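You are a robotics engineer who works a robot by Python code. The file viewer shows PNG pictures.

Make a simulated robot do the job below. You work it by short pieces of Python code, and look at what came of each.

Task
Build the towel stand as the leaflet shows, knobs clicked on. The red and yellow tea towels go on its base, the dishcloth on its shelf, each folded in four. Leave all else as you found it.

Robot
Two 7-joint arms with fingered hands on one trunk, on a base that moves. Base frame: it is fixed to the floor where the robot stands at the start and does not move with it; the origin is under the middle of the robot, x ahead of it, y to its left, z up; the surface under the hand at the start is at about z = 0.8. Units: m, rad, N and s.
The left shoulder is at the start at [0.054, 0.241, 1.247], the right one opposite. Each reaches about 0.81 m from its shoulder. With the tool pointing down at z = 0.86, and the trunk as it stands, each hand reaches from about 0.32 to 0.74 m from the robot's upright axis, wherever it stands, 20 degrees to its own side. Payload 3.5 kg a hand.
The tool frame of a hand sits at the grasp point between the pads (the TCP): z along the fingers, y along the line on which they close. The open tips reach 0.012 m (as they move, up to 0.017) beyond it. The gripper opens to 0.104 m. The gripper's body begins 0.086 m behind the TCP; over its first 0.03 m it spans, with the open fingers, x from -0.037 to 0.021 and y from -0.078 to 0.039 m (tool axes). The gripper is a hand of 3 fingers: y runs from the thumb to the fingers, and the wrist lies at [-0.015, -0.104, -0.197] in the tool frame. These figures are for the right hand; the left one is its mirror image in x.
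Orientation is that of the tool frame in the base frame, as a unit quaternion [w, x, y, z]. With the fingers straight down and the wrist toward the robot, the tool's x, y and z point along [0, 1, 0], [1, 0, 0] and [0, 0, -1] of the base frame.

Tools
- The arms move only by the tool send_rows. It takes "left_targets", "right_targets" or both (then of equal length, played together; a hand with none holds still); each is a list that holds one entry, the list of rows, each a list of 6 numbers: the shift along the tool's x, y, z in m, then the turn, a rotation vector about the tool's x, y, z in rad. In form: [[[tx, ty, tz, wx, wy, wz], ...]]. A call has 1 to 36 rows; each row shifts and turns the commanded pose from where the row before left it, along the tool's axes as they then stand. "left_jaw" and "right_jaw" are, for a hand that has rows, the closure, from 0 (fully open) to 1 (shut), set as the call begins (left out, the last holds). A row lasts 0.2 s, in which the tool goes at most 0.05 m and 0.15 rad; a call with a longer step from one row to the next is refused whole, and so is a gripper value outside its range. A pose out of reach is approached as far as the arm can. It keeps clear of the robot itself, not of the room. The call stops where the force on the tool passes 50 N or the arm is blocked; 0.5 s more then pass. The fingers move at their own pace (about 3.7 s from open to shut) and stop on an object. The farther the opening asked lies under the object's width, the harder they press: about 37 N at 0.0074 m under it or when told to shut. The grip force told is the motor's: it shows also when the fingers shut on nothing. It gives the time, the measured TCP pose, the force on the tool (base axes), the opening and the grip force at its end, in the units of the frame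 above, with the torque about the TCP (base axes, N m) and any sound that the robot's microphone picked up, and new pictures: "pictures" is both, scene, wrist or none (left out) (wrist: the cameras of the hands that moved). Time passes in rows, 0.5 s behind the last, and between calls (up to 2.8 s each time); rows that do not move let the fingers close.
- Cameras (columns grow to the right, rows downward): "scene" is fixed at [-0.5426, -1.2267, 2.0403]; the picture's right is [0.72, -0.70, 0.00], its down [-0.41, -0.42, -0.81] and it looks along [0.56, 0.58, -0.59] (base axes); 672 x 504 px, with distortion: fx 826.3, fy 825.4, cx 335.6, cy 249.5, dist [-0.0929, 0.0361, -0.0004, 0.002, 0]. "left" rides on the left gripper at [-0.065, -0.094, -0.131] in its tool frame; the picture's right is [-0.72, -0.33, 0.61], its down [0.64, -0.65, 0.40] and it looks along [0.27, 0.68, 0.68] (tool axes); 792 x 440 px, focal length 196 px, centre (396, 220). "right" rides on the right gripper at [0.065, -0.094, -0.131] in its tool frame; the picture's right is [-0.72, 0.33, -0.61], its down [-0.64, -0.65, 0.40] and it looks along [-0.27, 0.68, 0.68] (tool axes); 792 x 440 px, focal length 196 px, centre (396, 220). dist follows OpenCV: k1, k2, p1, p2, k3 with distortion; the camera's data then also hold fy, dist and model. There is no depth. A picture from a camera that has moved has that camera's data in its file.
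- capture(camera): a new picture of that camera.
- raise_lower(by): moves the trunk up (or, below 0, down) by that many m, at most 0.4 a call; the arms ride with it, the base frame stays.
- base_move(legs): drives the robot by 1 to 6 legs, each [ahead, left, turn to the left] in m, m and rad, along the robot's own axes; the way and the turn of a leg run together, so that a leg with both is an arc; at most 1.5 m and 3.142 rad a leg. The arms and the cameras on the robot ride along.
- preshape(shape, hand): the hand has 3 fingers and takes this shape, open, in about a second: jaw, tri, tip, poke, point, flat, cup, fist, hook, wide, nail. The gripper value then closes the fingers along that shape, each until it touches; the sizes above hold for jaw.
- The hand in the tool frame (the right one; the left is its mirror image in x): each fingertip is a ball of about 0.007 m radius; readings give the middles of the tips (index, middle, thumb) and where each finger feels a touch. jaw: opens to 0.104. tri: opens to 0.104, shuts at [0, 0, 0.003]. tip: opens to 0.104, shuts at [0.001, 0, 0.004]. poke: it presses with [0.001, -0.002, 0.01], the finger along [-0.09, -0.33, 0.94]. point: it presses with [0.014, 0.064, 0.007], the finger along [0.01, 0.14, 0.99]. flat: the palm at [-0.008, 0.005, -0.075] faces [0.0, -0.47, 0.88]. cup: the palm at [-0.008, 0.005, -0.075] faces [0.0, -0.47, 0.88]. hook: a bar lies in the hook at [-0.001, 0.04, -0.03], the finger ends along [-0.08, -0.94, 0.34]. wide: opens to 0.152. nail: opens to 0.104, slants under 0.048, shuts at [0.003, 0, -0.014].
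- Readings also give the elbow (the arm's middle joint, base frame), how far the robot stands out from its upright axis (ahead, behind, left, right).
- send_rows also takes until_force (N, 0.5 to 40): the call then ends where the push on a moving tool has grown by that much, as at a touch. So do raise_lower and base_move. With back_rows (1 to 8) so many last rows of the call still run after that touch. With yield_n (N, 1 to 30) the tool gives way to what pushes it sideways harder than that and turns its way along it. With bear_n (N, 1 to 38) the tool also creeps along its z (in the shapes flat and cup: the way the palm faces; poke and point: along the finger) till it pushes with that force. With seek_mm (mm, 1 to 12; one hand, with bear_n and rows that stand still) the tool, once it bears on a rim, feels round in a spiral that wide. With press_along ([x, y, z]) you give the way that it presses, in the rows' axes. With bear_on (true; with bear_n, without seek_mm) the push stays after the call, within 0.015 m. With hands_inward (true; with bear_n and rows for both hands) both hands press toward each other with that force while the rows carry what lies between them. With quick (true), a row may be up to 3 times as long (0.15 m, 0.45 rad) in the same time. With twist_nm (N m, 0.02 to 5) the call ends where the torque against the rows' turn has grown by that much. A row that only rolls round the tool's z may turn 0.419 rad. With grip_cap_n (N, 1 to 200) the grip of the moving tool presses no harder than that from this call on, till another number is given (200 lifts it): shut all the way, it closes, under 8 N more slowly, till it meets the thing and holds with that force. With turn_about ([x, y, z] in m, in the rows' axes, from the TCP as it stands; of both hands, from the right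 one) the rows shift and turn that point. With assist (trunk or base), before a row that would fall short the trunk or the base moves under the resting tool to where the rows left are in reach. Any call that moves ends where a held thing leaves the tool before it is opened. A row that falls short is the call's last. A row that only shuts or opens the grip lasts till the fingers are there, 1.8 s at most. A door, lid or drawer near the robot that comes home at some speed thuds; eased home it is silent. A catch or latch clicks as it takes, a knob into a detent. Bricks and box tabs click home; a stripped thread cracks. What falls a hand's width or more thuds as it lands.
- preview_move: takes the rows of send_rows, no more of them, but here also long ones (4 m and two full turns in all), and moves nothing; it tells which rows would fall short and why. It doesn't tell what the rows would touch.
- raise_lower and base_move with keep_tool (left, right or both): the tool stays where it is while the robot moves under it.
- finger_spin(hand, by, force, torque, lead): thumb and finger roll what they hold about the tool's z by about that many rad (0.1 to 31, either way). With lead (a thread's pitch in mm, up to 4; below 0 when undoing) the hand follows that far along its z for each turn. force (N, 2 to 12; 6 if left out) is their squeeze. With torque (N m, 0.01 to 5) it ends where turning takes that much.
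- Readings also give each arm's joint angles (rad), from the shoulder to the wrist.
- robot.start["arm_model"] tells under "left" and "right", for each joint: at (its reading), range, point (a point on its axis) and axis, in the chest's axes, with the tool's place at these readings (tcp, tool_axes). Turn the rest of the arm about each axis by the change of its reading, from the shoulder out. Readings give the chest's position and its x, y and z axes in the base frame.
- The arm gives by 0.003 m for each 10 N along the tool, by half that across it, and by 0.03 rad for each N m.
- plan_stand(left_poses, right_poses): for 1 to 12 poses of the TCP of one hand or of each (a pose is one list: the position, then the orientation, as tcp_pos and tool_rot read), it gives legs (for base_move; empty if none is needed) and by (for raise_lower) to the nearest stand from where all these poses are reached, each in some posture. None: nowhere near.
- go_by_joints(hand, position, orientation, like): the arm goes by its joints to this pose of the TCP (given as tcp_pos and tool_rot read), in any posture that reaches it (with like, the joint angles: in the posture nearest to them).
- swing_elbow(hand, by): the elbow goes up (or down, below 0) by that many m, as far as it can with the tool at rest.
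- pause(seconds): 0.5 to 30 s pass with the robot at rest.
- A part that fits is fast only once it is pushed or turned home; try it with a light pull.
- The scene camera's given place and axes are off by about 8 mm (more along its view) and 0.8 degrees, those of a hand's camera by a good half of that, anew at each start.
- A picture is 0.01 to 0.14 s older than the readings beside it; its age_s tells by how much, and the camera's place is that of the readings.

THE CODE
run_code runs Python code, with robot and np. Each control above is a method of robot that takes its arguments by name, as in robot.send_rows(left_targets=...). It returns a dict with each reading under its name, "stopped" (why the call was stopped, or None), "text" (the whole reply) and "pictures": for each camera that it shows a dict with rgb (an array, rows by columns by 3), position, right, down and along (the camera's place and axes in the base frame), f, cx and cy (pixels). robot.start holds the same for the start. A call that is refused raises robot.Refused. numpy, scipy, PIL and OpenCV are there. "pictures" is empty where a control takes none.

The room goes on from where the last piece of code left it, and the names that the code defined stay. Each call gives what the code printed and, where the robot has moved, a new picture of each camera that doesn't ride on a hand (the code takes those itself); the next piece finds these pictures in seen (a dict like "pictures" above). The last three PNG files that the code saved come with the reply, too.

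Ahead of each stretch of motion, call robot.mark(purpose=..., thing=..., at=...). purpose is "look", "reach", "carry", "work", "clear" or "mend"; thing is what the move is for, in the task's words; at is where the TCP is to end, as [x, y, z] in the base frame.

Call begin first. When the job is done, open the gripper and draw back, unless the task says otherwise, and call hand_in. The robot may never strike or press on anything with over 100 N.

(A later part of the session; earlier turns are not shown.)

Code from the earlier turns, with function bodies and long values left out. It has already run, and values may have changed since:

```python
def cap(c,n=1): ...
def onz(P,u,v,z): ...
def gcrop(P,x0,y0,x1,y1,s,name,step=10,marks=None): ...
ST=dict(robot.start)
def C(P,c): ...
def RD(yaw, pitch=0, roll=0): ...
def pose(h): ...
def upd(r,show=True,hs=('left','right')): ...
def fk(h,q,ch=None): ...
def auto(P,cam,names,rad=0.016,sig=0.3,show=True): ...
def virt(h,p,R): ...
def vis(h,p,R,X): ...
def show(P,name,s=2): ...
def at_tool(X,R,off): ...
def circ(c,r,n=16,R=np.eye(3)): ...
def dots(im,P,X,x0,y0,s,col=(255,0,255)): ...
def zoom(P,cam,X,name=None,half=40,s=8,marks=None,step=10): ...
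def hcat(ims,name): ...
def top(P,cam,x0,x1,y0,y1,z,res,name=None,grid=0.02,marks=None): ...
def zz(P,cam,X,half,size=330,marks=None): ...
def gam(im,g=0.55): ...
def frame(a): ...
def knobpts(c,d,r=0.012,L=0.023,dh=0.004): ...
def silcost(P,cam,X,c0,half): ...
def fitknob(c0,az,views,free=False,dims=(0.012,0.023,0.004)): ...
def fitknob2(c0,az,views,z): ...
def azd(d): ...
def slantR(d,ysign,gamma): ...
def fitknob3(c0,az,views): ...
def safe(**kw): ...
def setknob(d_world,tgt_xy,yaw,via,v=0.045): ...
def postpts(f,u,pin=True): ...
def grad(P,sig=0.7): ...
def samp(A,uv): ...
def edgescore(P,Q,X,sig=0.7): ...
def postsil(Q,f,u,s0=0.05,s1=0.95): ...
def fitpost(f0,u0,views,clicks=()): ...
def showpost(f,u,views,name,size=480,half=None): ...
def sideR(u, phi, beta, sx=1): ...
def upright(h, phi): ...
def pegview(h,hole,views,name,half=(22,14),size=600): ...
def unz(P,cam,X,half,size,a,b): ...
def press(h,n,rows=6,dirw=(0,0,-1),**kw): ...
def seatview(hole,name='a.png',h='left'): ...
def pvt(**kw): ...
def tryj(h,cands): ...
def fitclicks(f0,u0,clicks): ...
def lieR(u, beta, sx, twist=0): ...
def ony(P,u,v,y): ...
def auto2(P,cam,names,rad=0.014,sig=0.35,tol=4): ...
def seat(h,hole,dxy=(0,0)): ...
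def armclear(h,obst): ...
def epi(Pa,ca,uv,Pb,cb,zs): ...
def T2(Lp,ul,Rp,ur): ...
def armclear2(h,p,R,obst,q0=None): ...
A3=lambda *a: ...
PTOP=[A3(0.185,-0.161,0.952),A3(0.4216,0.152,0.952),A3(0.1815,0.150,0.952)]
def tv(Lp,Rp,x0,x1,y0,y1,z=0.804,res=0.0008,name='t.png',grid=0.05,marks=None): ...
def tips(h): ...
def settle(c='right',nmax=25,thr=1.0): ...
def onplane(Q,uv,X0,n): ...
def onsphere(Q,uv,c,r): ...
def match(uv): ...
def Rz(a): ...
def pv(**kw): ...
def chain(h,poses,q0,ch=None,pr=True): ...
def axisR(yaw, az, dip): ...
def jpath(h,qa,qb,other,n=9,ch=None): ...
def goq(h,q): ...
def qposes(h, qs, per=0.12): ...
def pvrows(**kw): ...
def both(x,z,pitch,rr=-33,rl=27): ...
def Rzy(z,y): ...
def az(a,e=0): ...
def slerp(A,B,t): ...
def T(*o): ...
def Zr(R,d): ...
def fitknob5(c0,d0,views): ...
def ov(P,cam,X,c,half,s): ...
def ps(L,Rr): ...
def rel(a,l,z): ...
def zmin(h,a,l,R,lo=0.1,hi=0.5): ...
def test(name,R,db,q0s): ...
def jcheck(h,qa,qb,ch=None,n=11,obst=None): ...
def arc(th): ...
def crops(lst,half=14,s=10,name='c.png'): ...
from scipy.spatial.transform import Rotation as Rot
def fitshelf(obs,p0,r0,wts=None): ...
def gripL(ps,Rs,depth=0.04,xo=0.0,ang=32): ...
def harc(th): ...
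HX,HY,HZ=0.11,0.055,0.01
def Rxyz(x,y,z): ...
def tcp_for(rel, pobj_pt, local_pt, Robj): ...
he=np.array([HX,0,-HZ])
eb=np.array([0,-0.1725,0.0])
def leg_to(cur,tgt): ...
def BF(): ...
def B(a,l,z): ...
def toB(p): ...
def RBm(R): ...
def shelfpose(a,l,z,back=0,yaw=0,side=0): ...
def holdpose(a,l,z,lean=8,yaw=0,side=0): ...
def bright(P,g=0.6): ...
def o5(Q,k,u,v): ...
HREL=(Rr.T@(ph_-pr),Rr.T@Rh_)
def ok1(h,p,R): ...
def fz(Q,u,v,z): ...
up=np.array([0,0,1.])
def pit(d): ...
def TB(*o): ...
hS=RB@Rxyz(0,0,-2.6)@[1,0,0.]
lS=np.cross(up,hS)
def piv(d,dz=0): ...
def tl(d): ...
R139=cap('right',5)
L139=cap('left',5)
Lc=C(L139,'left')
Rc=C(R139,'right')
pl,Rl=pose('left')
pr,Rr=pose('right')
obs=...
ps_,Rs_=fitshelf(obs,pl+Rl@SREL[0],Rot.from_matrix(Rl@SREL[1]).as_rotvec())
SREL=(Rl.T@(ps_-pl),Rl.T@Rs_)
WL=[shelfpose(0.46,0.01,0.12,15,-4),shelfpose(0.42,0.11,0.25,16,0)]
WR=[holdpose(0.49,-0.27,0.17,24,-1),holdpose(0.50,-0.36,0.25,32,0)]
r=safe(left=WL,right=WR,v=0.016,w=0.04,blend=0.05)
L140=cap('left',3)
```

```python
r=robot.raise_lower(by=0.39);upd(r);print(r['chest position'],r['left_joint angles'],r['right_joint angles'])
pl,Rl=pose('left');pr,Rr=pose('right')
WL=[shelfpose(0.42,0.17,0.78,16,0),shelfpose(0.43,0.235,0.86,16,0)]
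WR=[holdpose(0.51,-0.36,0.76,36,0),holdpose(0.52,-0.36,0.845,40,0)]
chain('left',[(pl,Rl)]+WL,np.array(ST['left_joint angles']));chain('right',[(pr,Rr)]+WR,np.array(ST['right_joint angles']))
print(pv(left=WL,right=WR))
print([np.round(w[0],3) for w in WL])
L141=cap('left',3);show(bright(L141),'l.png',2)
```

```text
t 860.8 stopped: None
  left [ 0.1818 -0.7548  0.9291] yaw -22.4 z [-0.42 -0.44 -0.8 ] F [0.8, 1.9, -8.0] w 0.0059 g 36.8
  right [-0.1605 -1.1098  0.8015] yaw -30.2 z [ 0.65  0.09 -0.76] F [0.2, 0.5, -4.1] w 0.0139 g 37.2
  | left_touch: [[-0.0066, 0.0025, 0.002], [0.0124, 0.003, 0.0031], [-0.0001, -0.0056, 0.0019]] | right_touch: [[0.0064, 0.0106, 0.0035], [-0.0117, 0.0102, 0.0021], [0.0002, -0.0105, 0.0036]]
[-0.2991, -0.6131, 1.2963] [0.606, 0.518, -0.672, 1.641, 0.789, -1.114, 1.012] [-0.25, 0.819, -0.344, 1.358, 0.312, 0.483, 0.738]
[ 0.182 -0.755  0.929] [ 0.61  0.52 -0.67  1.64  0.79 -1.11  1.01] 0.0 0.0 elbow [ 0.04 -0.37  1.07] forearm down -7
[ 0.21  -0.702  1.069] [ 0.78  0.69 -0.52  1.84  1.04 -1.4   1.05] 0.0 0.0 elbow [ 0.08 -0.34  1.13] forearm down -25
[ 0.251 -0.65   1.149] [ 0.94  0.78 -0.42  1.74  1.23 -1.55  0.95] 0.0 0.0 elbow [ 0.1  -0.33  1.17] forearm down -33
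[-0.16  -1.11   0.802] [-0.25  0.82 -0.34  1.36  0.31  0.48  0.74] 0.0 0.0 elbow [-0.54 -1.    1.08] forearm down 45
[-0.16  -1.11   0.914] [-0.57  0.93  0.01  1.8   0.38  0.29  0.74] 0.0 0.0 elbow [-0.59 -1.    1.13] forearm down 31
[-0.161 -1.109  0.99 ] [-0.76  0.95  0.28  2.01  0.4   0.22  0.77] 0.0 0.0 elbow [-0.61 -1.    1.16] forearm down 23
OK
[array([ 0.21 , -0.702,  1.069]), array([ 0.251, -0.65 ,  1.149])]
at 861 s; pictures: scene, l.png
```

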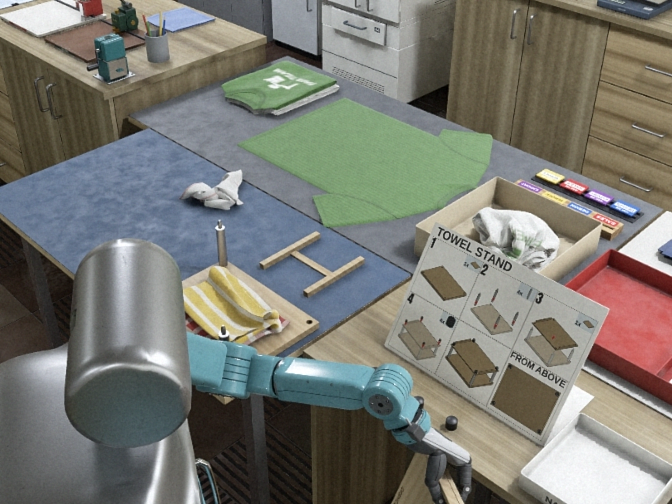

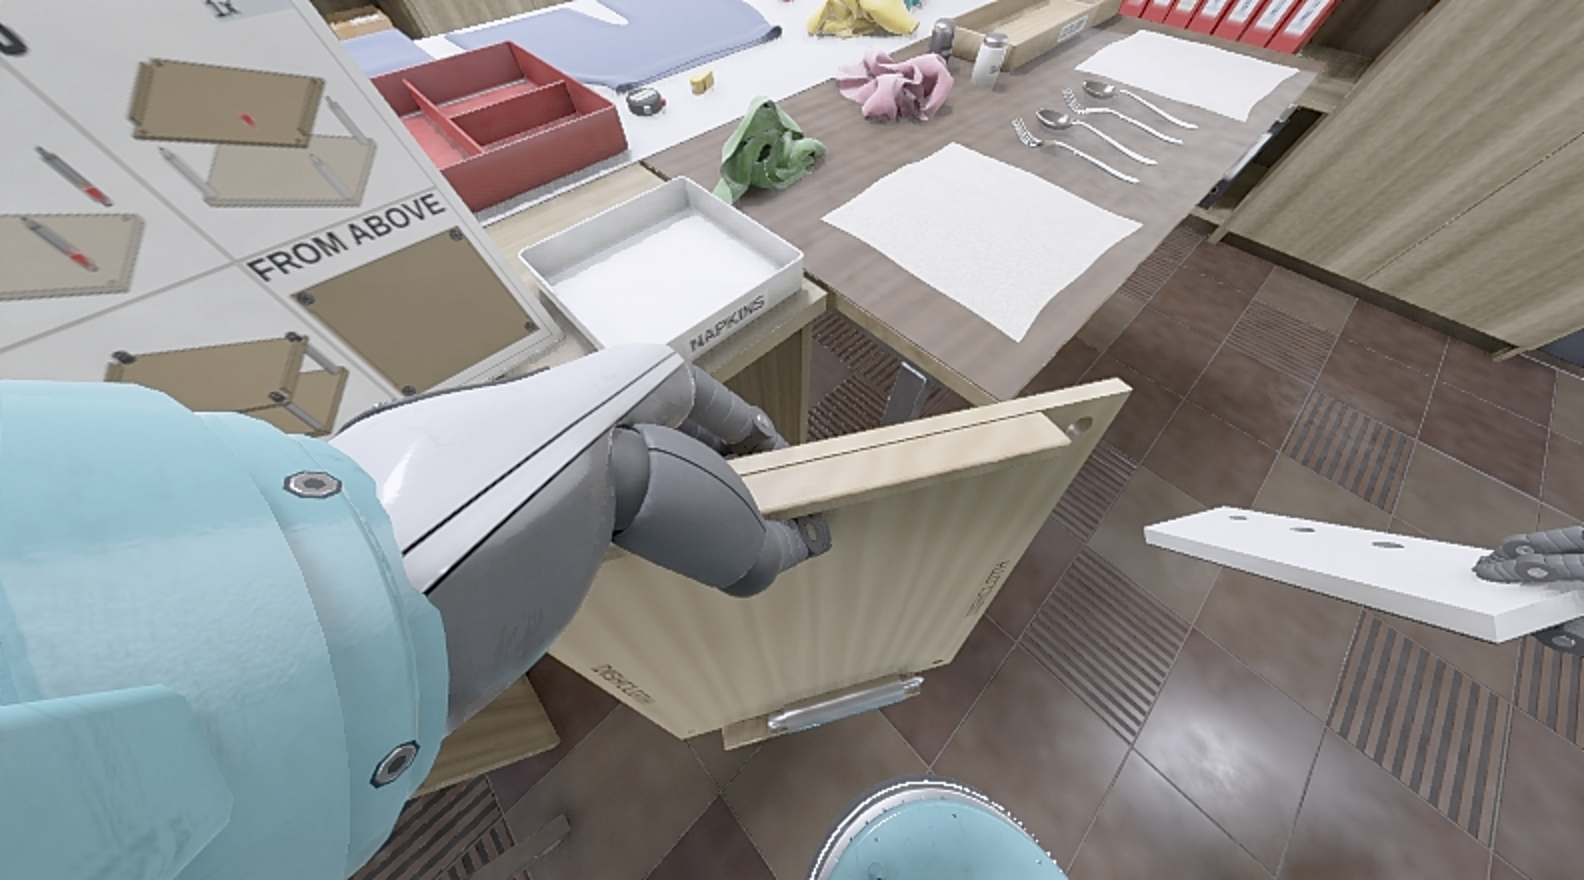

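```python
cur=ST['robot x, y, heading'];m1=[-0.40,0.105,0.0];m2=[-0.06,0.105,0.0]
legs=[leg_to(cur,m1),leg_to(m1,m2)];print(legs)
def along(cur,leg,s):
    a,l,th=np.array(leg)*s
    V=np.eye(2) if abs(th)<1e-5 else np.array([[np.sin(th),-(1-np.cos(th))],[1-np.cos(th),np.sin(th)]])/th
    c,sn=np.cos(cur[2]),np.sin(cur[2]);d=np.array([[c,-sn],[sn,c]])@V@[a,l]
    return [cur[0]+d[0],cur[1]+d[1],cur[2]+th]
pts=np.array([[a,l] for a in (0.41,0.47) for l in np.linspace(0.10,0.37,10)]+[[a,l] for a in (0.40,0.52) for l in (-0.305,-0.415)])
PT=np.array(PTOP)[:,:2];mins=[]
for c0_,lg in ((cur,legs[0]),(m1,legs[1])):
    for s in np.linspace(0,1,41):
        b=along(c0_,lg,s);c,sn=np.cos(b[2]),np.sin(b[2]);w=pts@np.array([[c,sn],[-sn,c]])+b[:2]
        mins.append(np.min(np.linalg.norm(w[:,None]-PT[None],axis=2)))
print(np.round(mins[::4],3),min(mins))
if min(mins)>0.035:
    r=safe(left=WL,right=WR,v=0.018,w=0.04,blend=0.05)
    r=robot.base_move(legs=legs);upd(r);print(r['robot x, y, heading'],r['left_joint angles'],r['right_joint angles'])
    L142=cap('left',3);show(L142,'l.png',2);R142=cap('right',3);show(R142,'r.png',2);S142=cap('scene',3);show(S142,'s.png',2)
```

```text
[[-0.2610571584778565, 0.6700313151705631, 0.51], [0.34, 0.0, 0.0]]
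[0.32  0.222 0.125 0.033 0.019 0.017 0.029 0.013 0.047 0.081 0.076 0.056 0.039 0.048 0.057 0.046 0.04  0.059 0.088 0.076 0.057] 0.007042664182872699
at 861 s; pictures: none, as the robot has not moved
```

```python
m0=[-0.41,-0.40,0.0];m1=[-0.40,0.108,0.0];m2=[-0.06,0.108,0.0]
legs=[leg_to(cur,m0),leg_to(m0,m1),leg_to(m1,m2)];print(legs)
mins=[]
for c0_,lg in ((cur,legs[0]),(m0,legs[1]),(m1,legs[2])):
    for s in np.linspace(0,1,41):
        b=along(c0_,lg,s);c,sn=np.cos(b[2]),np.sin(b[2]);w=pts@np.array([[c,sn],[-sn,c]])+b[:2]
        mins.append(np.min(np.linalg.norm(w[:,None]-PT[None],axis=2)))
print(np.round(mins[::4],3),min(mins))
if min(mins)>0.035:
    r=safe(left=WL,right=WR,v=0.018,w=0.04,blend=0.05)
    r=robot.base_move(legs=legs[:2]);upd(r);print(r['robot x, y, heading'],r['left_joint angles'],r['right_joint angles'])
    L142=cap('left',3);show(L142,'l.png',2);R142=cap('right',3);show(R142,'r.png',2)
```

```text
[[-0.14206446300964073, 0.17347493631545435, 0.51], [0.009999999999999953, 0.508, 0.0], [0.34, 0.0, 0.0]]
[0.32  0.27  0.22  0.172 0.127 0.091 0.048 0.036 0.068 0.098 0.125 0.125 0.124 0.122 0.118 0.117 0.116 0.115 0.114 0.113 0.081 0.06  0.039 0.041 0.058 0.048
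 0.036 0.051 0.079 0.084 0.063] 0.03130721822987609
at 861 s; pictures: none, as the robot has not moved
```

```python
WR=[holdpose(0.51,-0.375,0.76,36,0),holdpose(0.52,-0.385,0.85,40,0)]
pts=np.array([[a,l] for a in (0.41,0.47) for l in np.linspace(0.10,0.37,10)]+[[a,l] for a in (0.40,0.46,0.52) for l in (-0.33,-0.44)])
m0=[-0.45,-0.45,0.0];m1=[-0.40,0.108,0.0];m2=[-0.06,0.108,0.0]
legs=[leg_to(cur,m0),leg_to(m0,m1),leg_to(m1,m2)];print(legs)
mins=[]
for c0_,lg in ((cur,legs[0]),(m0,legs[1]),(m1,legs[2])):
    for s in np.linspace(0,1,81):
        b=along(c0_,lg,s);c,sn=np.cos(b[2]),np.sin(b[2]);w=pts@np.array([[c,sn],[-sn,c]])+b[:2]
        mins.append(np.min(np.linalg.norm(w[:,None]-PT[None],axis=2)))
print(np.round(mins[::8],3),min(mins))
if min(mins)>0.045:
    r=safe(left=WL,right=WR,v=0.018,w=0.04,blend=0.05)
    r=robot.base_move(legs=legs[:2]);upd(r);print(r['robot x, y, heading'],r['left_joint angles'],r['right_joint angles'])
    L142=cap('left',3);show(L142,'l.png',2);R142=cap('right',3);show(R142,'r.png',2)
```

```text
[[-0.1684436811367781, 0.11436341365653267, 0.51], [0.04999999999999999, 0.558, 0.0], [0.34, 0.0, 0.0]]
[0.32  0.273 0.228 0.186 0.149 0.117 0.083 0.074 0.098 0.133 0.165 0.161 0.156 0.151 0.143 0.138 0.132 0.127 0.122 0.117 0.094 0.073 0.061 0.061 0.06  0.059
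 0.062 0.076 0.099 0.078 0.059] 0.05718881009428333
t 865.1 stopped: None
  left [ 0.2501 -0.6501  1.1501] yaw -22.4 z [-0.41 -0.44 -0.8 ] F [0.5, 1.6, -8.9] w 0.0059 g 37.0
  right [-0.1725 -1.1319  0.9956] yaw -29.7 z [ 0.73  0.05 -0.68] F [-0.4, 1.2, -4.2] w 0.0139 g 37.4
  | left_touch: [[-0.0064, 0.0015, 0.0019], [0.0115, 0.0031, 0.0027], [-0.0007, -0.006, 0.0023]] | right_touch: [[0.0062, 0.0105, 0.0043], [-0.0106, 0.0094, 0.0015], [-0.0001, -0.0112, 0.003]] | left joints allow a turn about the tool's z of: [1.92, -1.92] | right joints allow a turn about the tool's z of: [2.094, -4.538]
t 869.9 stopped: None
  left [0.1168 0.3464 1.1504] yaw 7.2 z [-0.14 -0.58 -0.8 ] F [-0.8, 1.7, -8.8] w 0.0059 g 37.0
  right [-0.0138 -0.2802  0.9953] yaw -0.3 z [ 0.61  0.4  -0.68] F [-0.4, 1.3, -2.8] w 0.0139 g 36.8
  | left_touch: [[-0.0064, 0.002, 0.0021], [0.0117, 0.0037, 0.0034], [0.0004, -0.0059, 0.0022]] | right_touch: [[0.0064, 0.0101, 0.0045], [-0.0113, 0.0102, 0.0021], [0.0, -0.0108, 0.0024]]
[-0.4032, 0.1106, 0.001] [0.939, 0.778, -0.41, 1.747, 1.216, -1.56, 0.951] [-0.84, 1.03, 0.34, 1.96, 0.492, 0.302, 0.759]
at 870 s; pictures: scene, l.png, r.png
```

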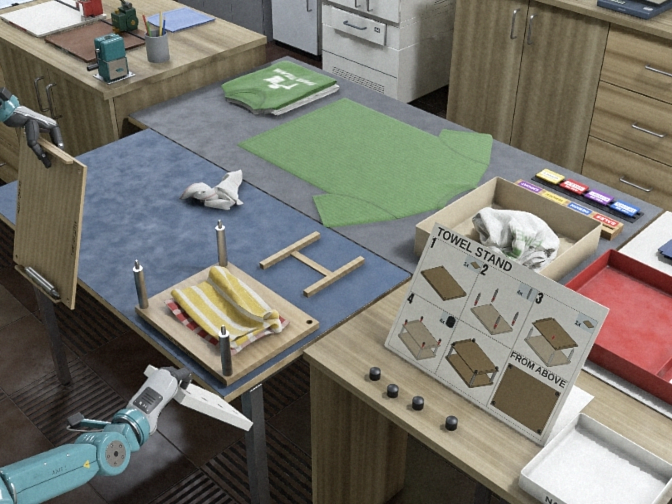

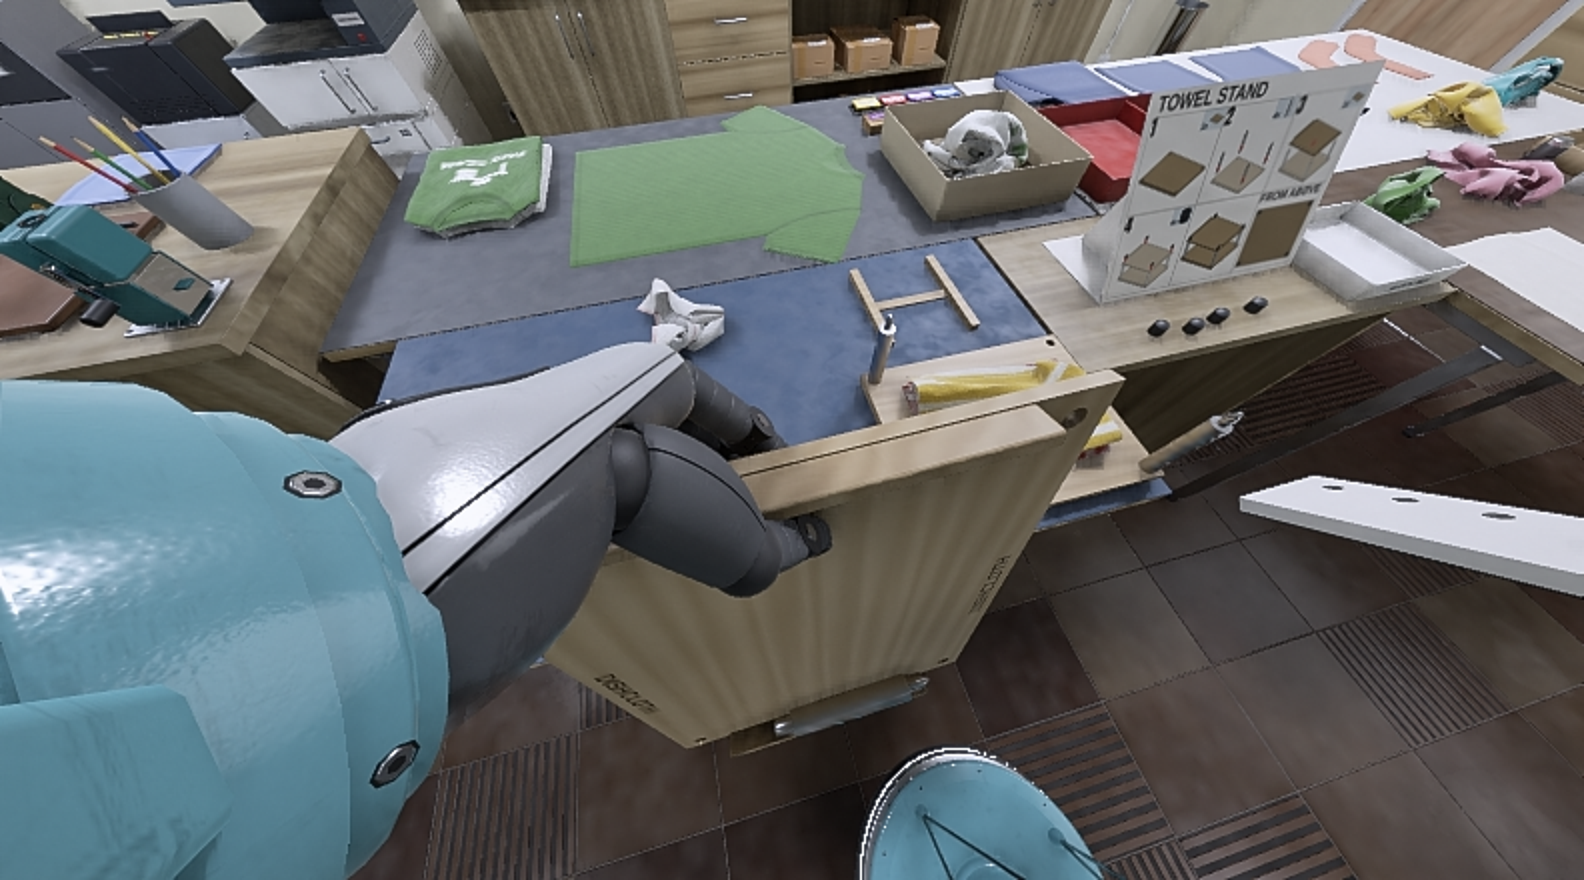

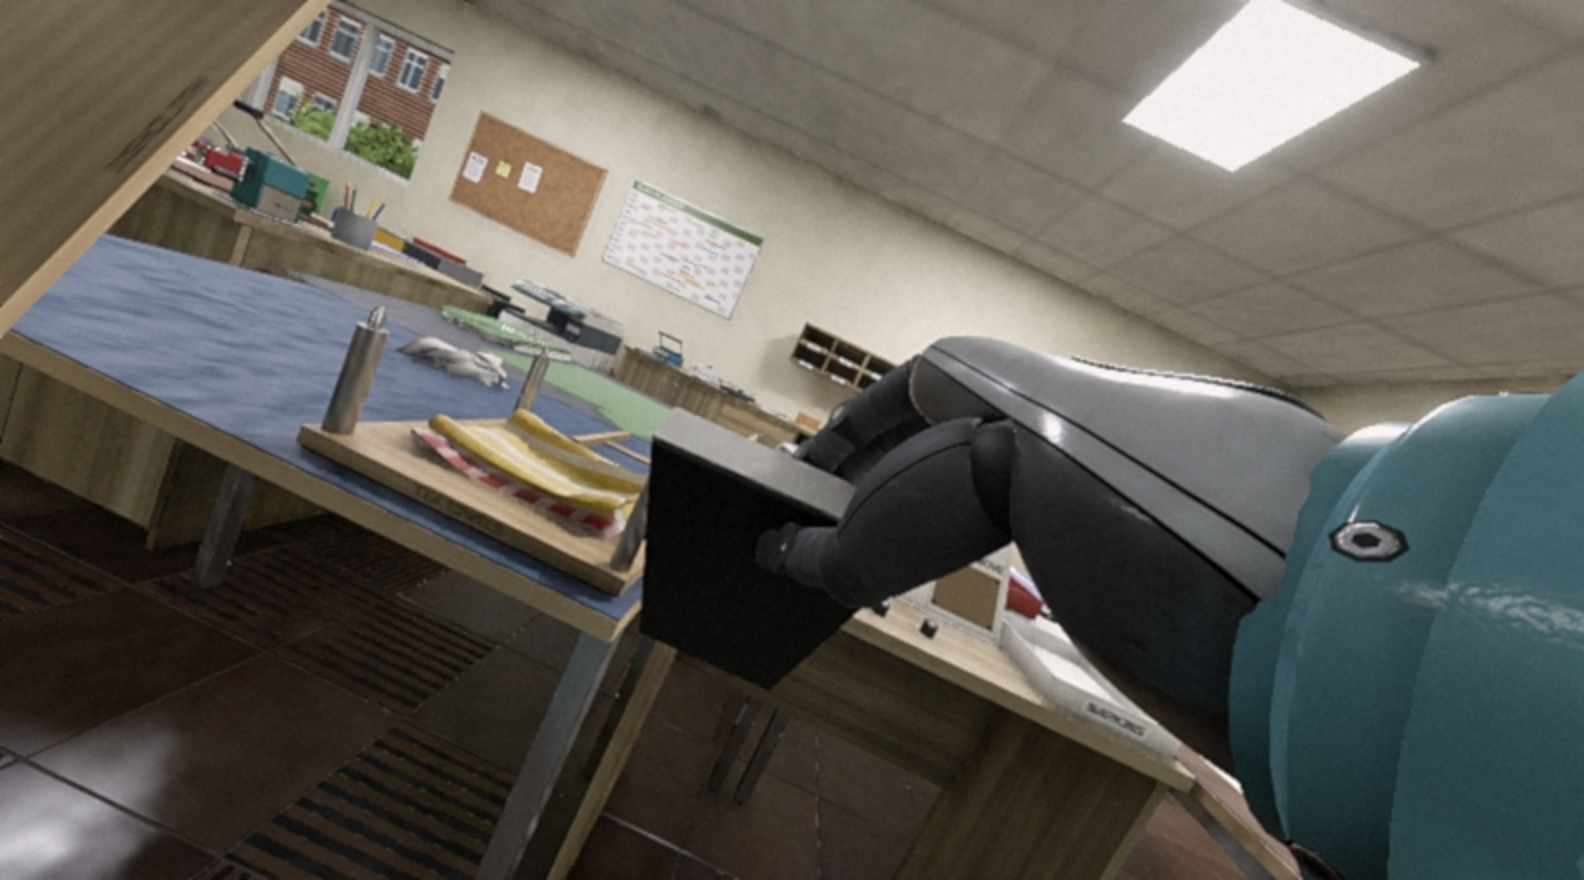

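```python
robot.mark(purpose='carry',thing='fallen post',at=[0.46,0.346,1.15])
r=robot.base_move(legs=[[0.345,0.0,0.0]]);upd(r);print(r['robot x, y, heading'],r['left_joint angles'],r['right_joint angles'],r['chest position'])
L143=cap('left',3);show(L143,'l.png',2);R143=cap('right',3);show(R143,'r.png',2);S143=cap('scene',3);show(S143,'s.png',2)
```

```text
t 872.5 stopped: None
  left [0.4629 0.3496 1.1498] yaw 7.3 z [-0.14 -0.58 -0.8 ] F [-1.0, 2.0, -8.7] w 0.0059 g 36.9
  right [ 0.3333 -0.2775  0.9949] yaw -0.0 z [ 0.61  0.4  -0.68] F [0.4, 0.5, -3.3] w 0.0139 g 37.5
  | left_touch: [[-0.0051, 0.0023, 0.0019], [0.0119, 0.0035, 0.004], [0.0, -0.0052, 0.0023]] | right_touch: [[0.0063, 0.0102, 0.0039], [-0.0114, 0.0102, 0.0028], [-0.0002, -0.0109, 0.0027]]
[-0.0615, 0.1112, 0.006] [0.937, 0.778, -0.41, 1.747, 1.216, -1.56, 0.951] [-0.838, 1.03, 0.339, 1.958, 0.492, 0.304, 0.759] [-0.0326, 0.1111, 1.2964]
at 872 s; pictures: scene, l.png, r.png, s.png
```

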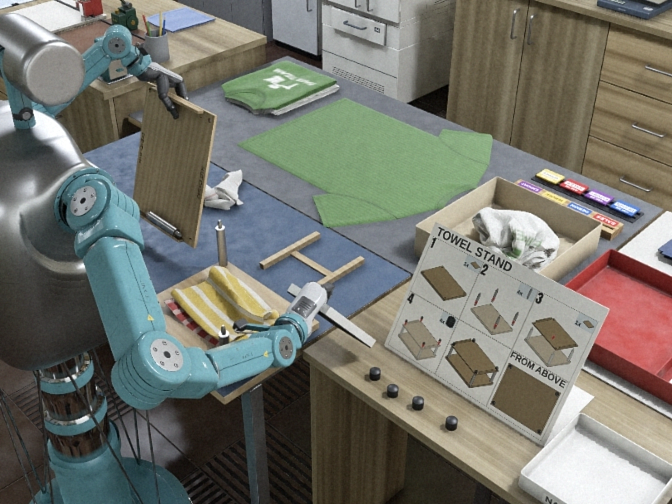

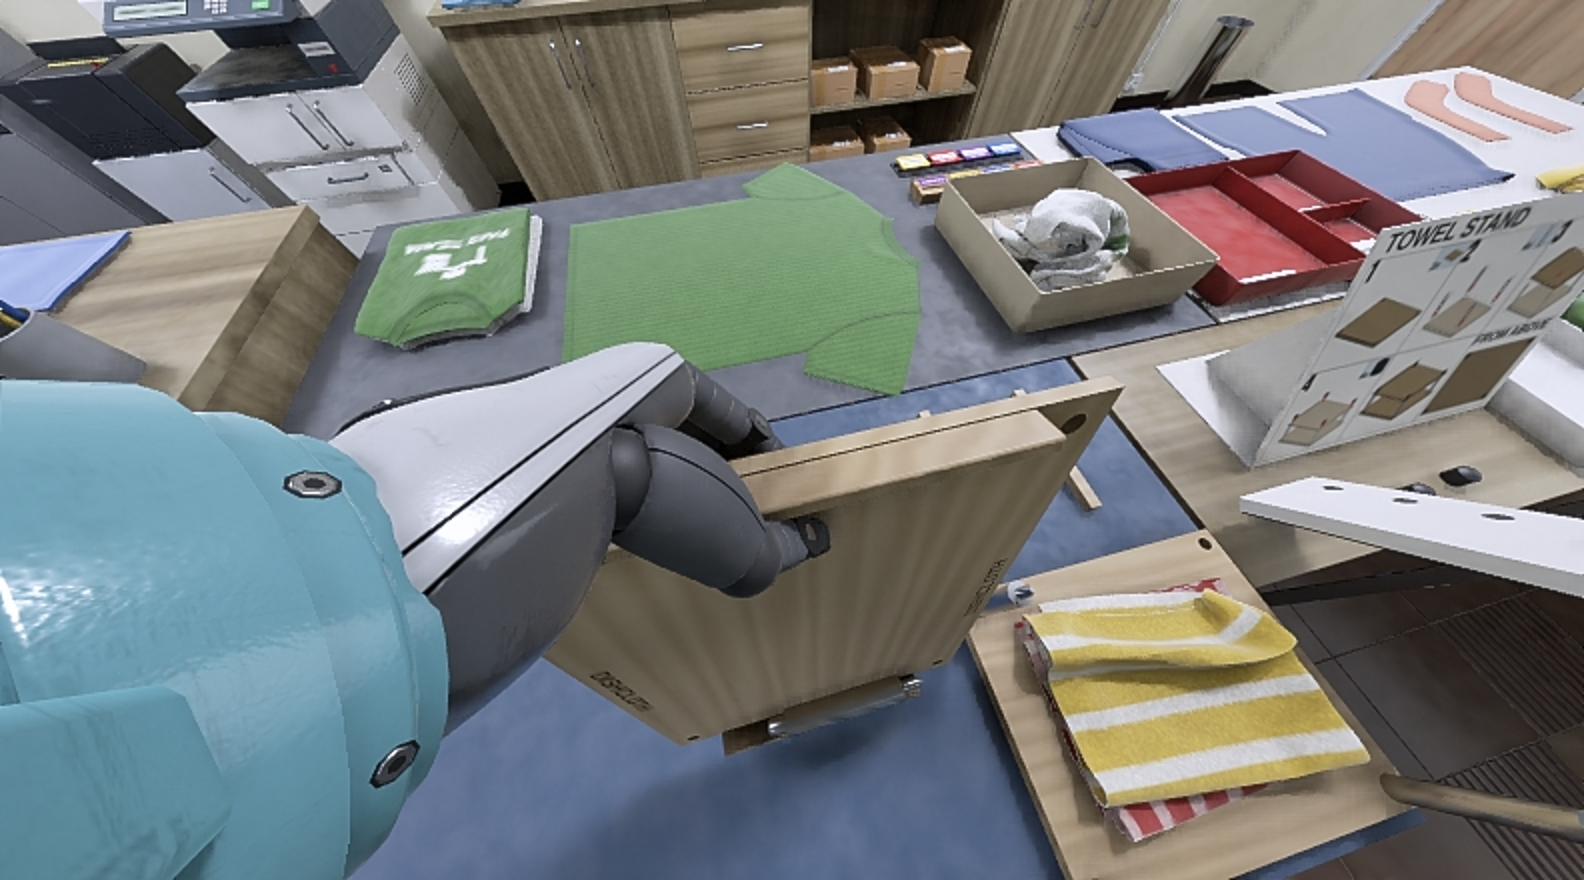

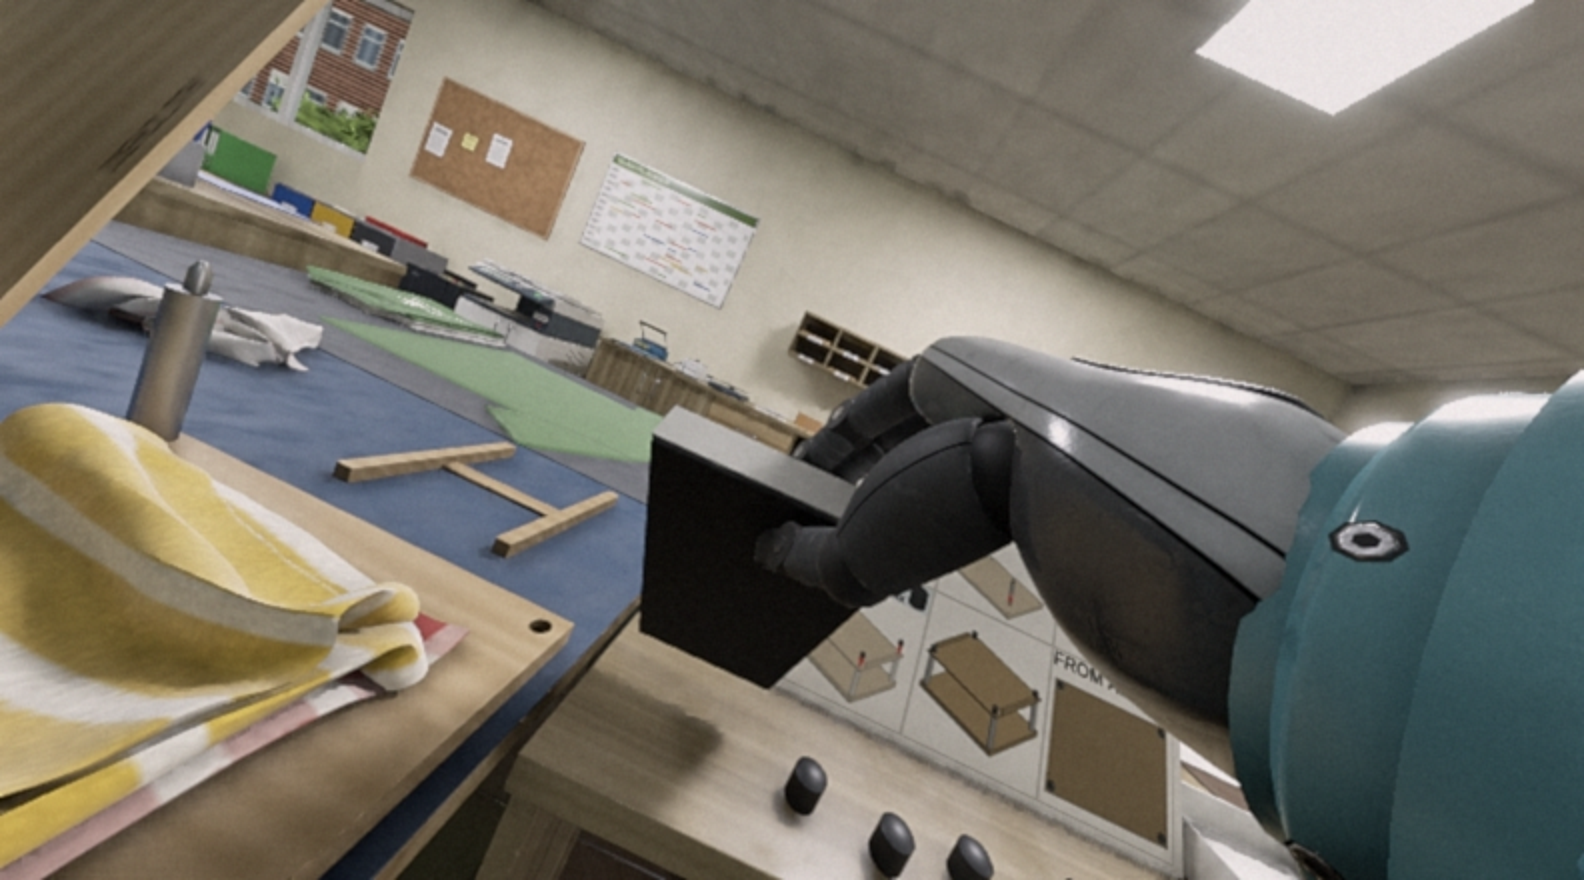

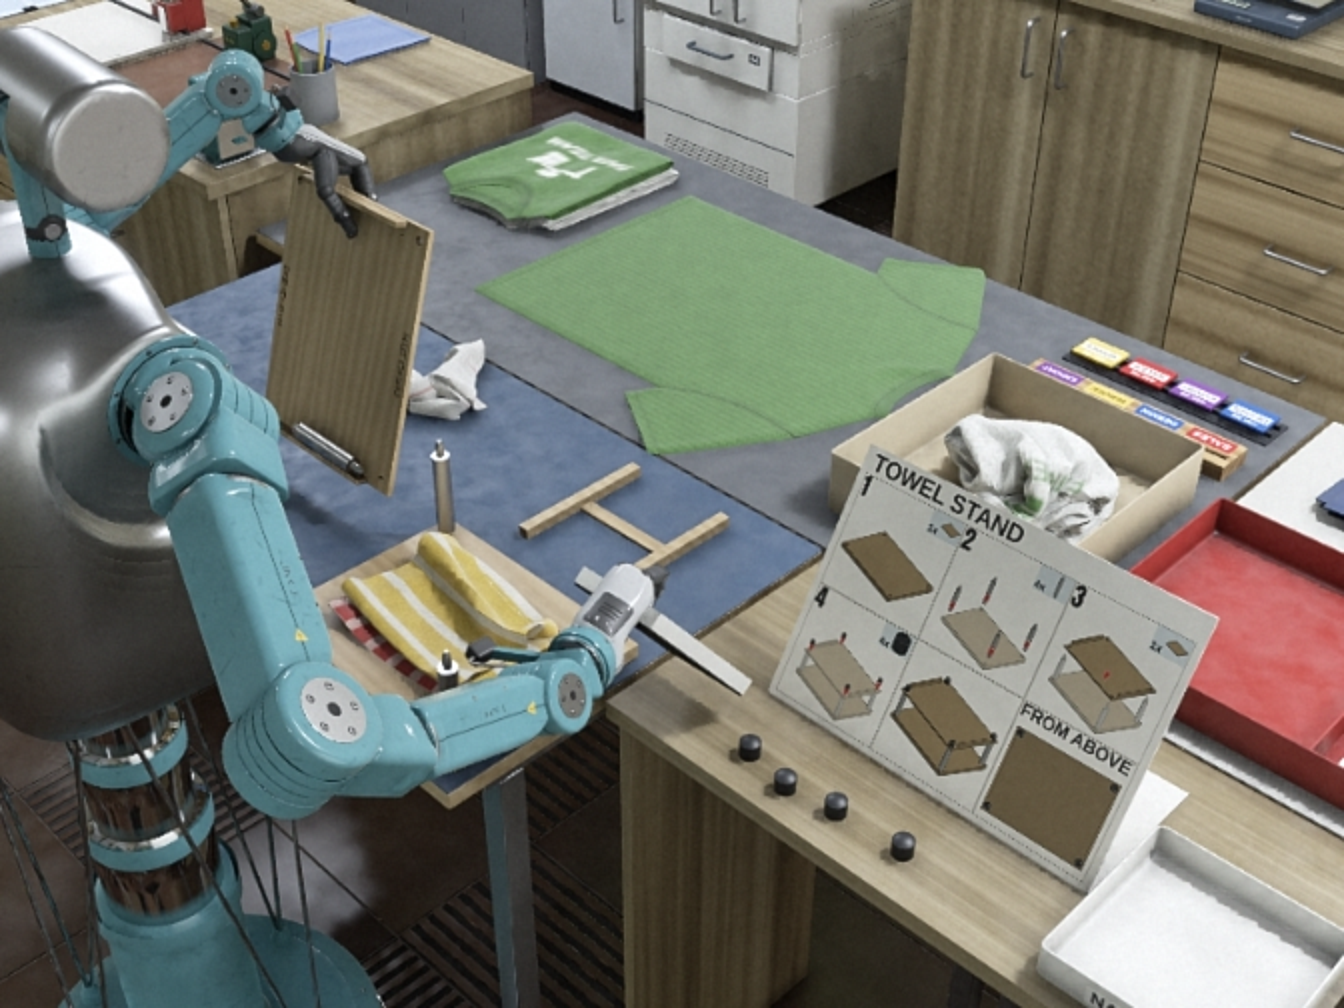

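```python
Lc=C(L143,'left');Rc=C(R143,'right');Sc=C(S143,'scene');pl,Rl=pose('left');pr,Rr=pose('right')
def h2(Q,k,u,v): return (Q,k,u/2-0.5,v/2-0.5)
print('hole',onz(Rc,540/2-.5,626/2-.5,0.8213),onz(Lc,1205/2-.5,544/2-.5,0.8213))
print('desk corner',onz(Rc,520/2-.5,759/2-.5,0.80))
obs=[h2(Rc,(HX,HY,-HZ),641,629),h2(Rc,(HX,-HY,-HZ),768,688),h2(Rc,(-HX,HY,-HZ),652,435),h2(Rc,(-HX,HY,HZ),675,406),h2(Lc,(HX,HY,HZ),1240,497),h2(Lc,(HX,HY,-HZ),1241,513),h2(Lc,(HX,-HY,HZ),1312,476),h2(Sc,(HX,-HY,HZ),752,681),h2(Sc,(HX,-HY,-HZ),742,696),h2(Sc,(-HX,HY,HZ),585,567),h2(Sc,(-HX,HY,-HZ),574,581)]
ph_,Rh_=fitshelf(obs,pr+Rr@HREL[0],Rot.from_matrix(Rr@HREL[1]).as_rotvec())
HREL=(Rr.T@(ph_-pr),Rr.T@Rh_);print(np.round(HREL[1],3)); print('tcp in holder',np.round(Rh_.T@(pr-ph_),4))
print(np.round(Rh_,3),[np.round(ph_+Rh_@[HX,s*HY,-HZ],4) for s in (1,-1)])
obs=[h2(Lc,'FL',1074,423),h2(Lc,'FR',936,663),h2(Lc,'NR',693,738),h2(Lc,(0.135,0.1725,0),1124,387),h2(Sc,'FL',419,240),h2(Sc,(0.135,-0.1725,0),387,496),h2(Sc,(0.135,0.1725,0),429,232)]
ps_,Rs_=fitshelf(obs,pl+Rl@SREL[0],Rot.from_matrix(Rl@SREL[1]).as_rotvec())
print(np.round(Rs_,3),np.round(ps_+Rs_@eb,4),'tcp in shelf',np.round(Rs_.T@(pl-ps_),4))
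print('back tilt',np.degrees(np.arcsin(Rs_[2,2])),'side',np.degrees(np.arcsin(Rs_[2,0])))
```

```text
hole [ 0.42335776 -0.15596613  0.8213    ] [ 0.42292323 -0.15761807  0.8213    ]
desk corner [ 0.36085961 -0.20236822  0.8       ]
res mm [-3.2 -0.5  1.7  1.   0.1 -0.3  2.  -1.1 -0.5  0.7 -1.8 -1.3  1.5  0.4  0.4 -0.9  0.5 -0.3 -0.2 -0.4 -0.   2.2]
[[-0.39   0.921  0.007]
 [-0.05  -0.029  0.998]
 [ 0.919  0.389  0.057]]
tcp in holder [-0.087  -0.0055  0.0003]
[[ 0.627 -0.03   0.779]
 [ 0.013  1.     0.029]
 [-0.779 -0.008  0.627]] [array([ 0.4468, -0.2148,  0.8345]), array([ 0.4502, -0.3247,  0.8353])]
res mm [-1.   0.9  0.7 -0.6 -1.   0.   0.9 -1.2 -0.6  0.7 -0.1  1.4  0.3 -0.8]
[[ 0.026  0.279 -0.96 ]
 [-1.    -0.006 -0.029]
 [-0.014  0.96   0.279]] [0.3729 0.3517 0.8607] tcp in shelf [ 0.0005  0.1303 -0.0056]
back tilt 16.20900208254307 side -0.7920092102751471
at 872 s; pictures: none, as the robot has not moved
```

```python
def holdW(x,y,z,ang,yaw=0): return tcp_for(HREL,[x,y,z],he,Rxyz(0,ang,yaw))
def shelfW(x,y,z,back,yaw): return tcp_for(SREL,[x,y,z],eb,Rxyz(0,0,yaw)@Rxyz(90-back,0,-90))
WR=[holdW(0.548,-0.250,0.845,42)];WL=[shelfW(0.435,0.335,0.858,15,15)]
chain('left',[(pl,Rl)]+WL,np.array(ST['left_joint angles']));chain('right',[(pr,Rr)]+WR,np.array(ST['right_joint angles']))
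robot.mark(purpose='carry',thing='white holder (back to its place)',at=[0.354,-0.256,0.812])
r=safe(left=WL,right=WR,v=0.016,w=0.04)
r=robot.raise_lower(by=-0.04);upd(r);print(r['chest position'],r['right_joint angles'],r['left_joint angles'])
S144=cap('scene',3);gcrop(S144,250,250,450,410,6,'s.png',10);R144=cap('right',3);show(R144,'r.png',2)
```

```text
[0.463 0.35  1.15 ] [ 0.94  0.78 -0.41  1.75  1.21 -1.56  0.95] 0.0 0.0 elbow [0.17 0.56 1.17] forearm down -34
[0.516 0.357 1.149] [ 1.    0.7  -0.46  1.65  1.01 -1.52  1.13] 0.0 0.0 elbow [0.19 0.54 1.17] forearm down -32
[ 0.333 -0.278  0.995] [-0.84  1.03  0.34  1.96  0.49  0.3   0.76] 0.0 0.0 elbow [-0.11 -0.39  1.18] forearm down 27
[ 0.409 -0.255  0.984] [-0.33  0.89 -0.01  1.76  0.39  0.32  0.7 ] 0.0 0.0 elbow [-0.06 -0.36  1.11] forearm down 20
t 875.2 stopped: None
  left [0.5162 0.3568 1.1487] yaw 21.6 z [ 0.02 -0.59 -0.81] F [-0.3, 2.0, -7.7] w 0.0062 g 37.0
  right [ 0.4075 -0.2555  0.9851] yaw -2.5 z [ 0.72  0.39 -0.57] F [-0.7, 0.6, -3.5] w 0.0139 g 36.7
  | left_touch: [[-0.0044, 0.0023, 0.0019], [0.0111, 0.0031, 0.0028], [0.0, -0.0064, 0.0015]] | right_touch: [[0.0057, 0.0107, 0.0043], [-0.01, 0.01, 0.0029], [-0.0002, -0.0105, 0.0034]] | left joints allow a turn about the tool's z of: [1.92, -1.745] | right joints allow a turn about the tool's z of: [1.396, -4.363]
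t 876.3 stopped: None
  left [0.5159 0.3573 1.1095] yaw 21.5 z [ 0.02 -0.6  -0.8 ] F [-0.7, 2.1, -8.3] w 0.0062 g 36.6
  right [ 0.407  -0.2559  0.9454] yaw -2.3 z [ 0.72  0.39 -0.57] F [-0.3, 0.4, -2.7] w 0.0139 g 36.8
  | left_touch: [[-0.005, 0.0024, 0.0027], [0.0106, 0.0036, 0.0035], [0.0001, -0.0066, 0.0018]] | right_touch: [[0.0058, 0.0096, 0.0045], [-0.0095, 0.0108, 0.0018], [-0.0002, -0.0108, 0.0027]]
[-0.0242, 0.111, 1.2562] [-0.36, 0.901, 0.017, 1.787, 0.438, 0.33, 0.653] [0.96, 0.632, -0.33, 1.688, 0.934, -1.618, 1.089]
at 876 s; pictures: scene, s.png, r.png
```

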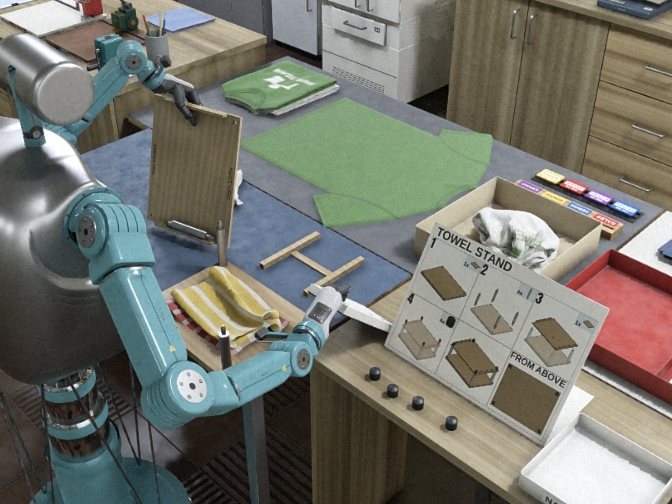

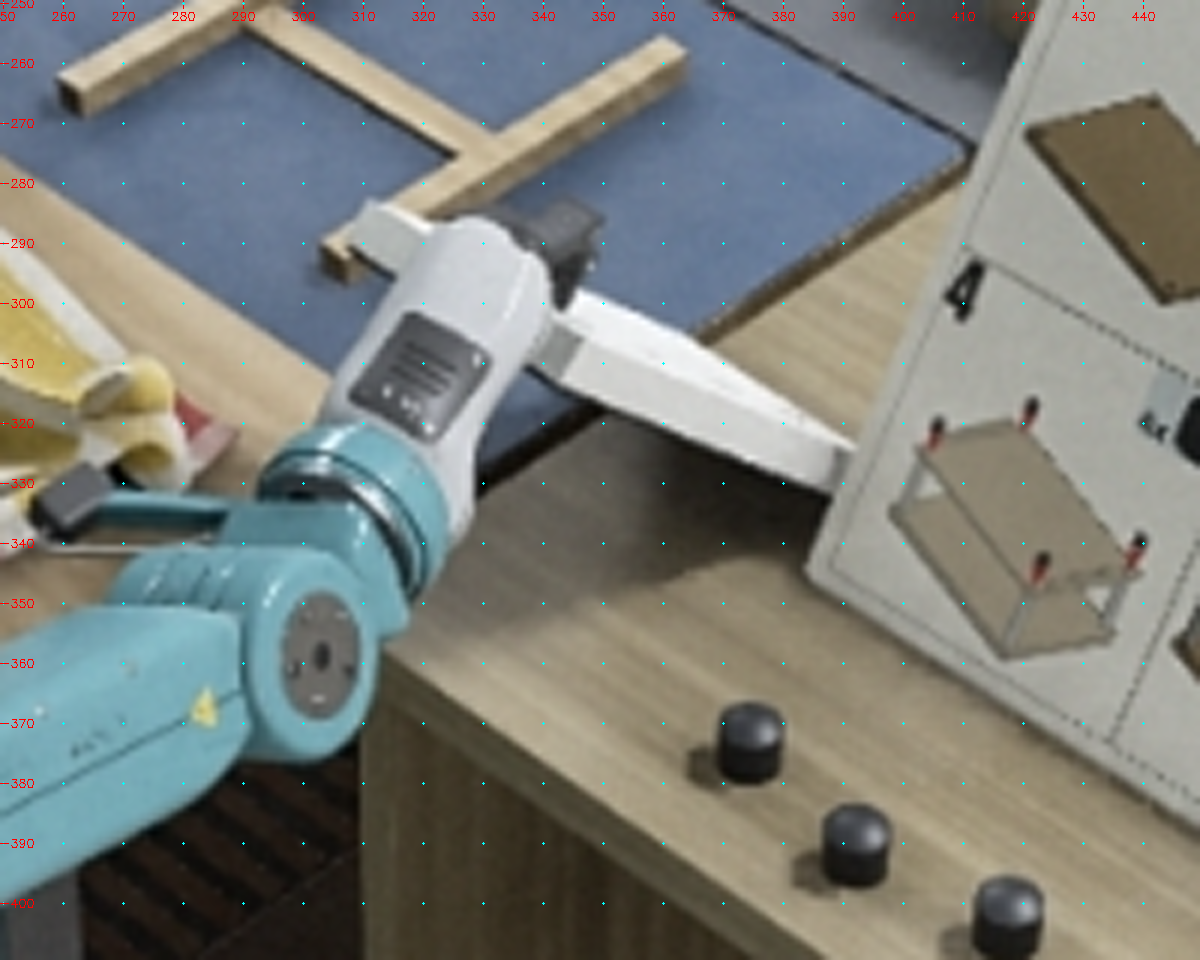

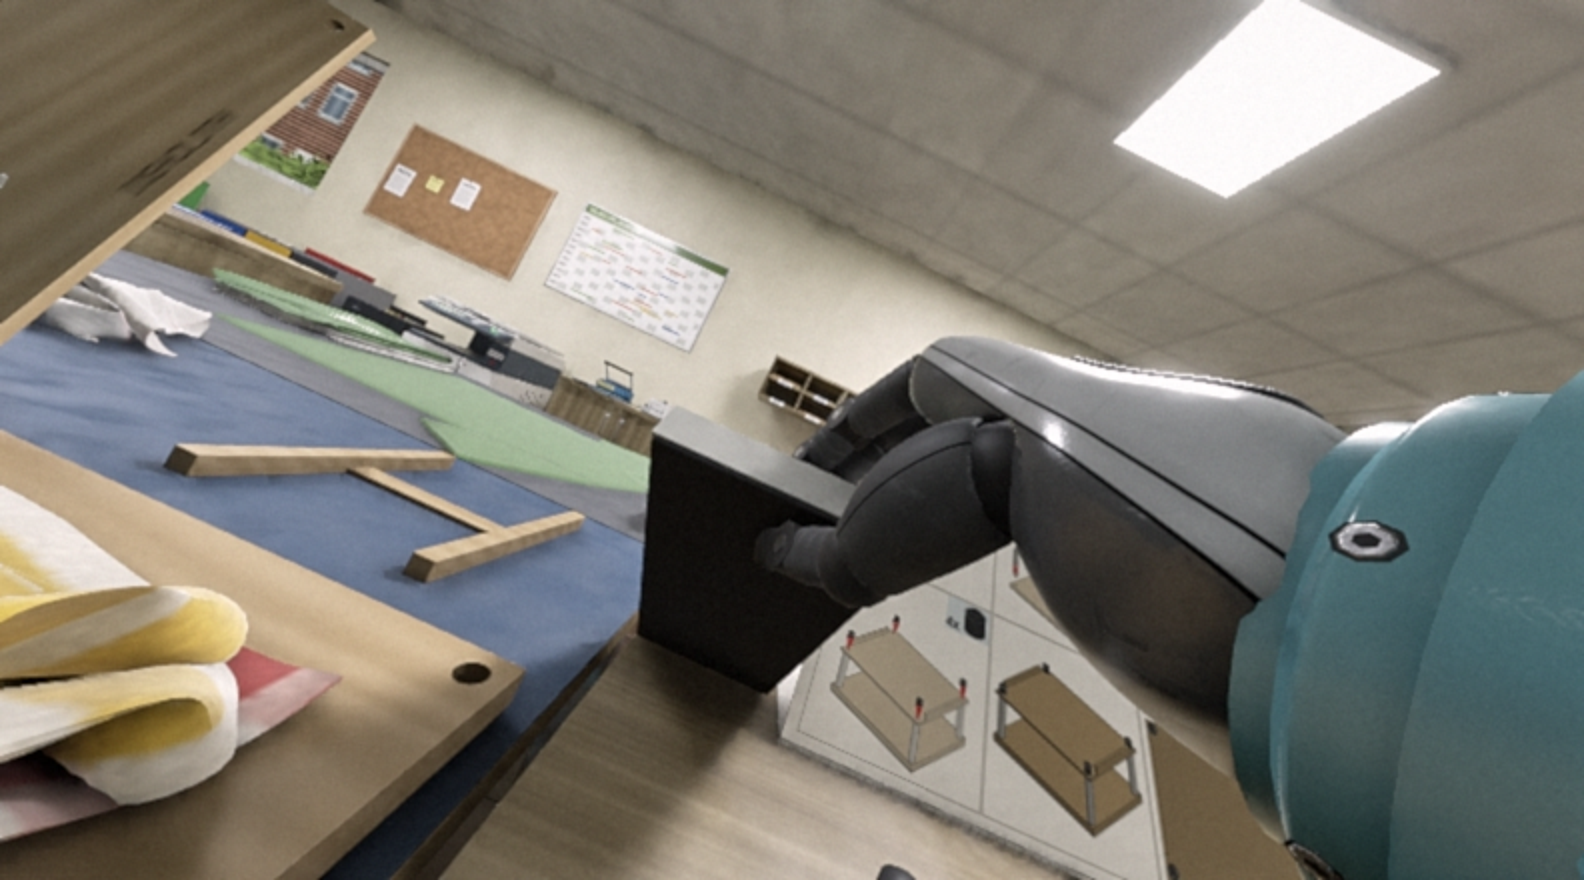

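```python
print('leaflet plate',onz(Lc,1157/2-.5,365/2-.5,0.801),onz(Lc,1250/2-.5,466/2-.5,0.801))
def harc2(th,xf=0.548):
    a=np.radians(th)
    return np.array([xf-0.197*np.cos(a)+0.0105*np.sin(a),-0.2555,0.80+0.197*np.sin(a)+0.0105*np.cos(a)])
Rh2=RD(-0.5,70,22.5)
W=[holdW(0.548,-0.250,0.7995,38),(harc2(29),slerp(holdW(0.548,-0.250,0.7995,38)[1],Rh2,0.5)),(harc2(20),Rh2)]
r=safe(right=W,v=0.012,w=0.05)
print(r['right_wrist_force'],r.get('right_touch'))
r=safe(right=[(harc2(t),Rh2) for t in (13,6,0.6)],v=0.01,right_jaw=1.0,grip_cap_n=9)
print(r['right_wrist_force'],r.get('right_touch'),r['right_grip_force'],r['left_grip_force'])
S145=cap('scene',3);gcrop(S145,250,280,430,410,7,'s.png',10);R145=cap('right',3);show(R145,'r.png',2)
```

```text
leaflet plate [ 0.6982205  -0.31899224  0.801     ] [ 0.50492207 -0.3213552   0.801     ]
t 878.9 stopped: None
  right [ 0.3667 -0.255   0.8767] yaw -1.1 z [ 0.87  0.38 -0.3 ] F [-1.8, 0.0, 0.5] w 0.0141 g 36.7
  | left_touch: [[-0.0056, 0.0019, 0.0015], [0.011, 0.0035, 0.0026], [-0.0004, -0.0061, 0.0025]] | right_touch: [[0.0064, 0.0103, 0.0039], [-0.0097, 0.0105, 0.0021], [0.0009, -0.0115, 0.0037]] | right joints allow a turn about the tool's z of: [1.396, -2.967]
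[-1.8, 0.0, 0.5] [[0.0064, 0.0103, 0.0039], [-0.0097, 0.0105, 0.0021], [0.0009, -0.0115, 0.0037]]
t 881.0 stopped: None
  right [ 0.3513 -0.255   0.8138] yaw -1.1 z [ 0.87  0.38 -0.31] F [-0.6, 0.9, 2.5] w 0.0187 g 8.7
  | left_touch: [[-0.0047, 0.0021, 0.0025], [0.0117, 0.0021, 0.0028], [0.0003, -0.0058, 0.0015]] | right_touch: [[0.005, 0.0077, 0.0051], [-0.0115, 0.0114, 0.0042], [-0.0006, -0.0134, 0.0013]] | right joints allow a turn about the tool's z of: [1.571, -2.967]
[-0.6, 0.9, 2.5] [[0.005, 0.0077, 0.0051], [-0.0115, 0.0114, 0.0042], [-0.0006, -0.0134, 0.0013]] 8.7 37.2
at 881 s; pictures: scene, s.png, r.png
```

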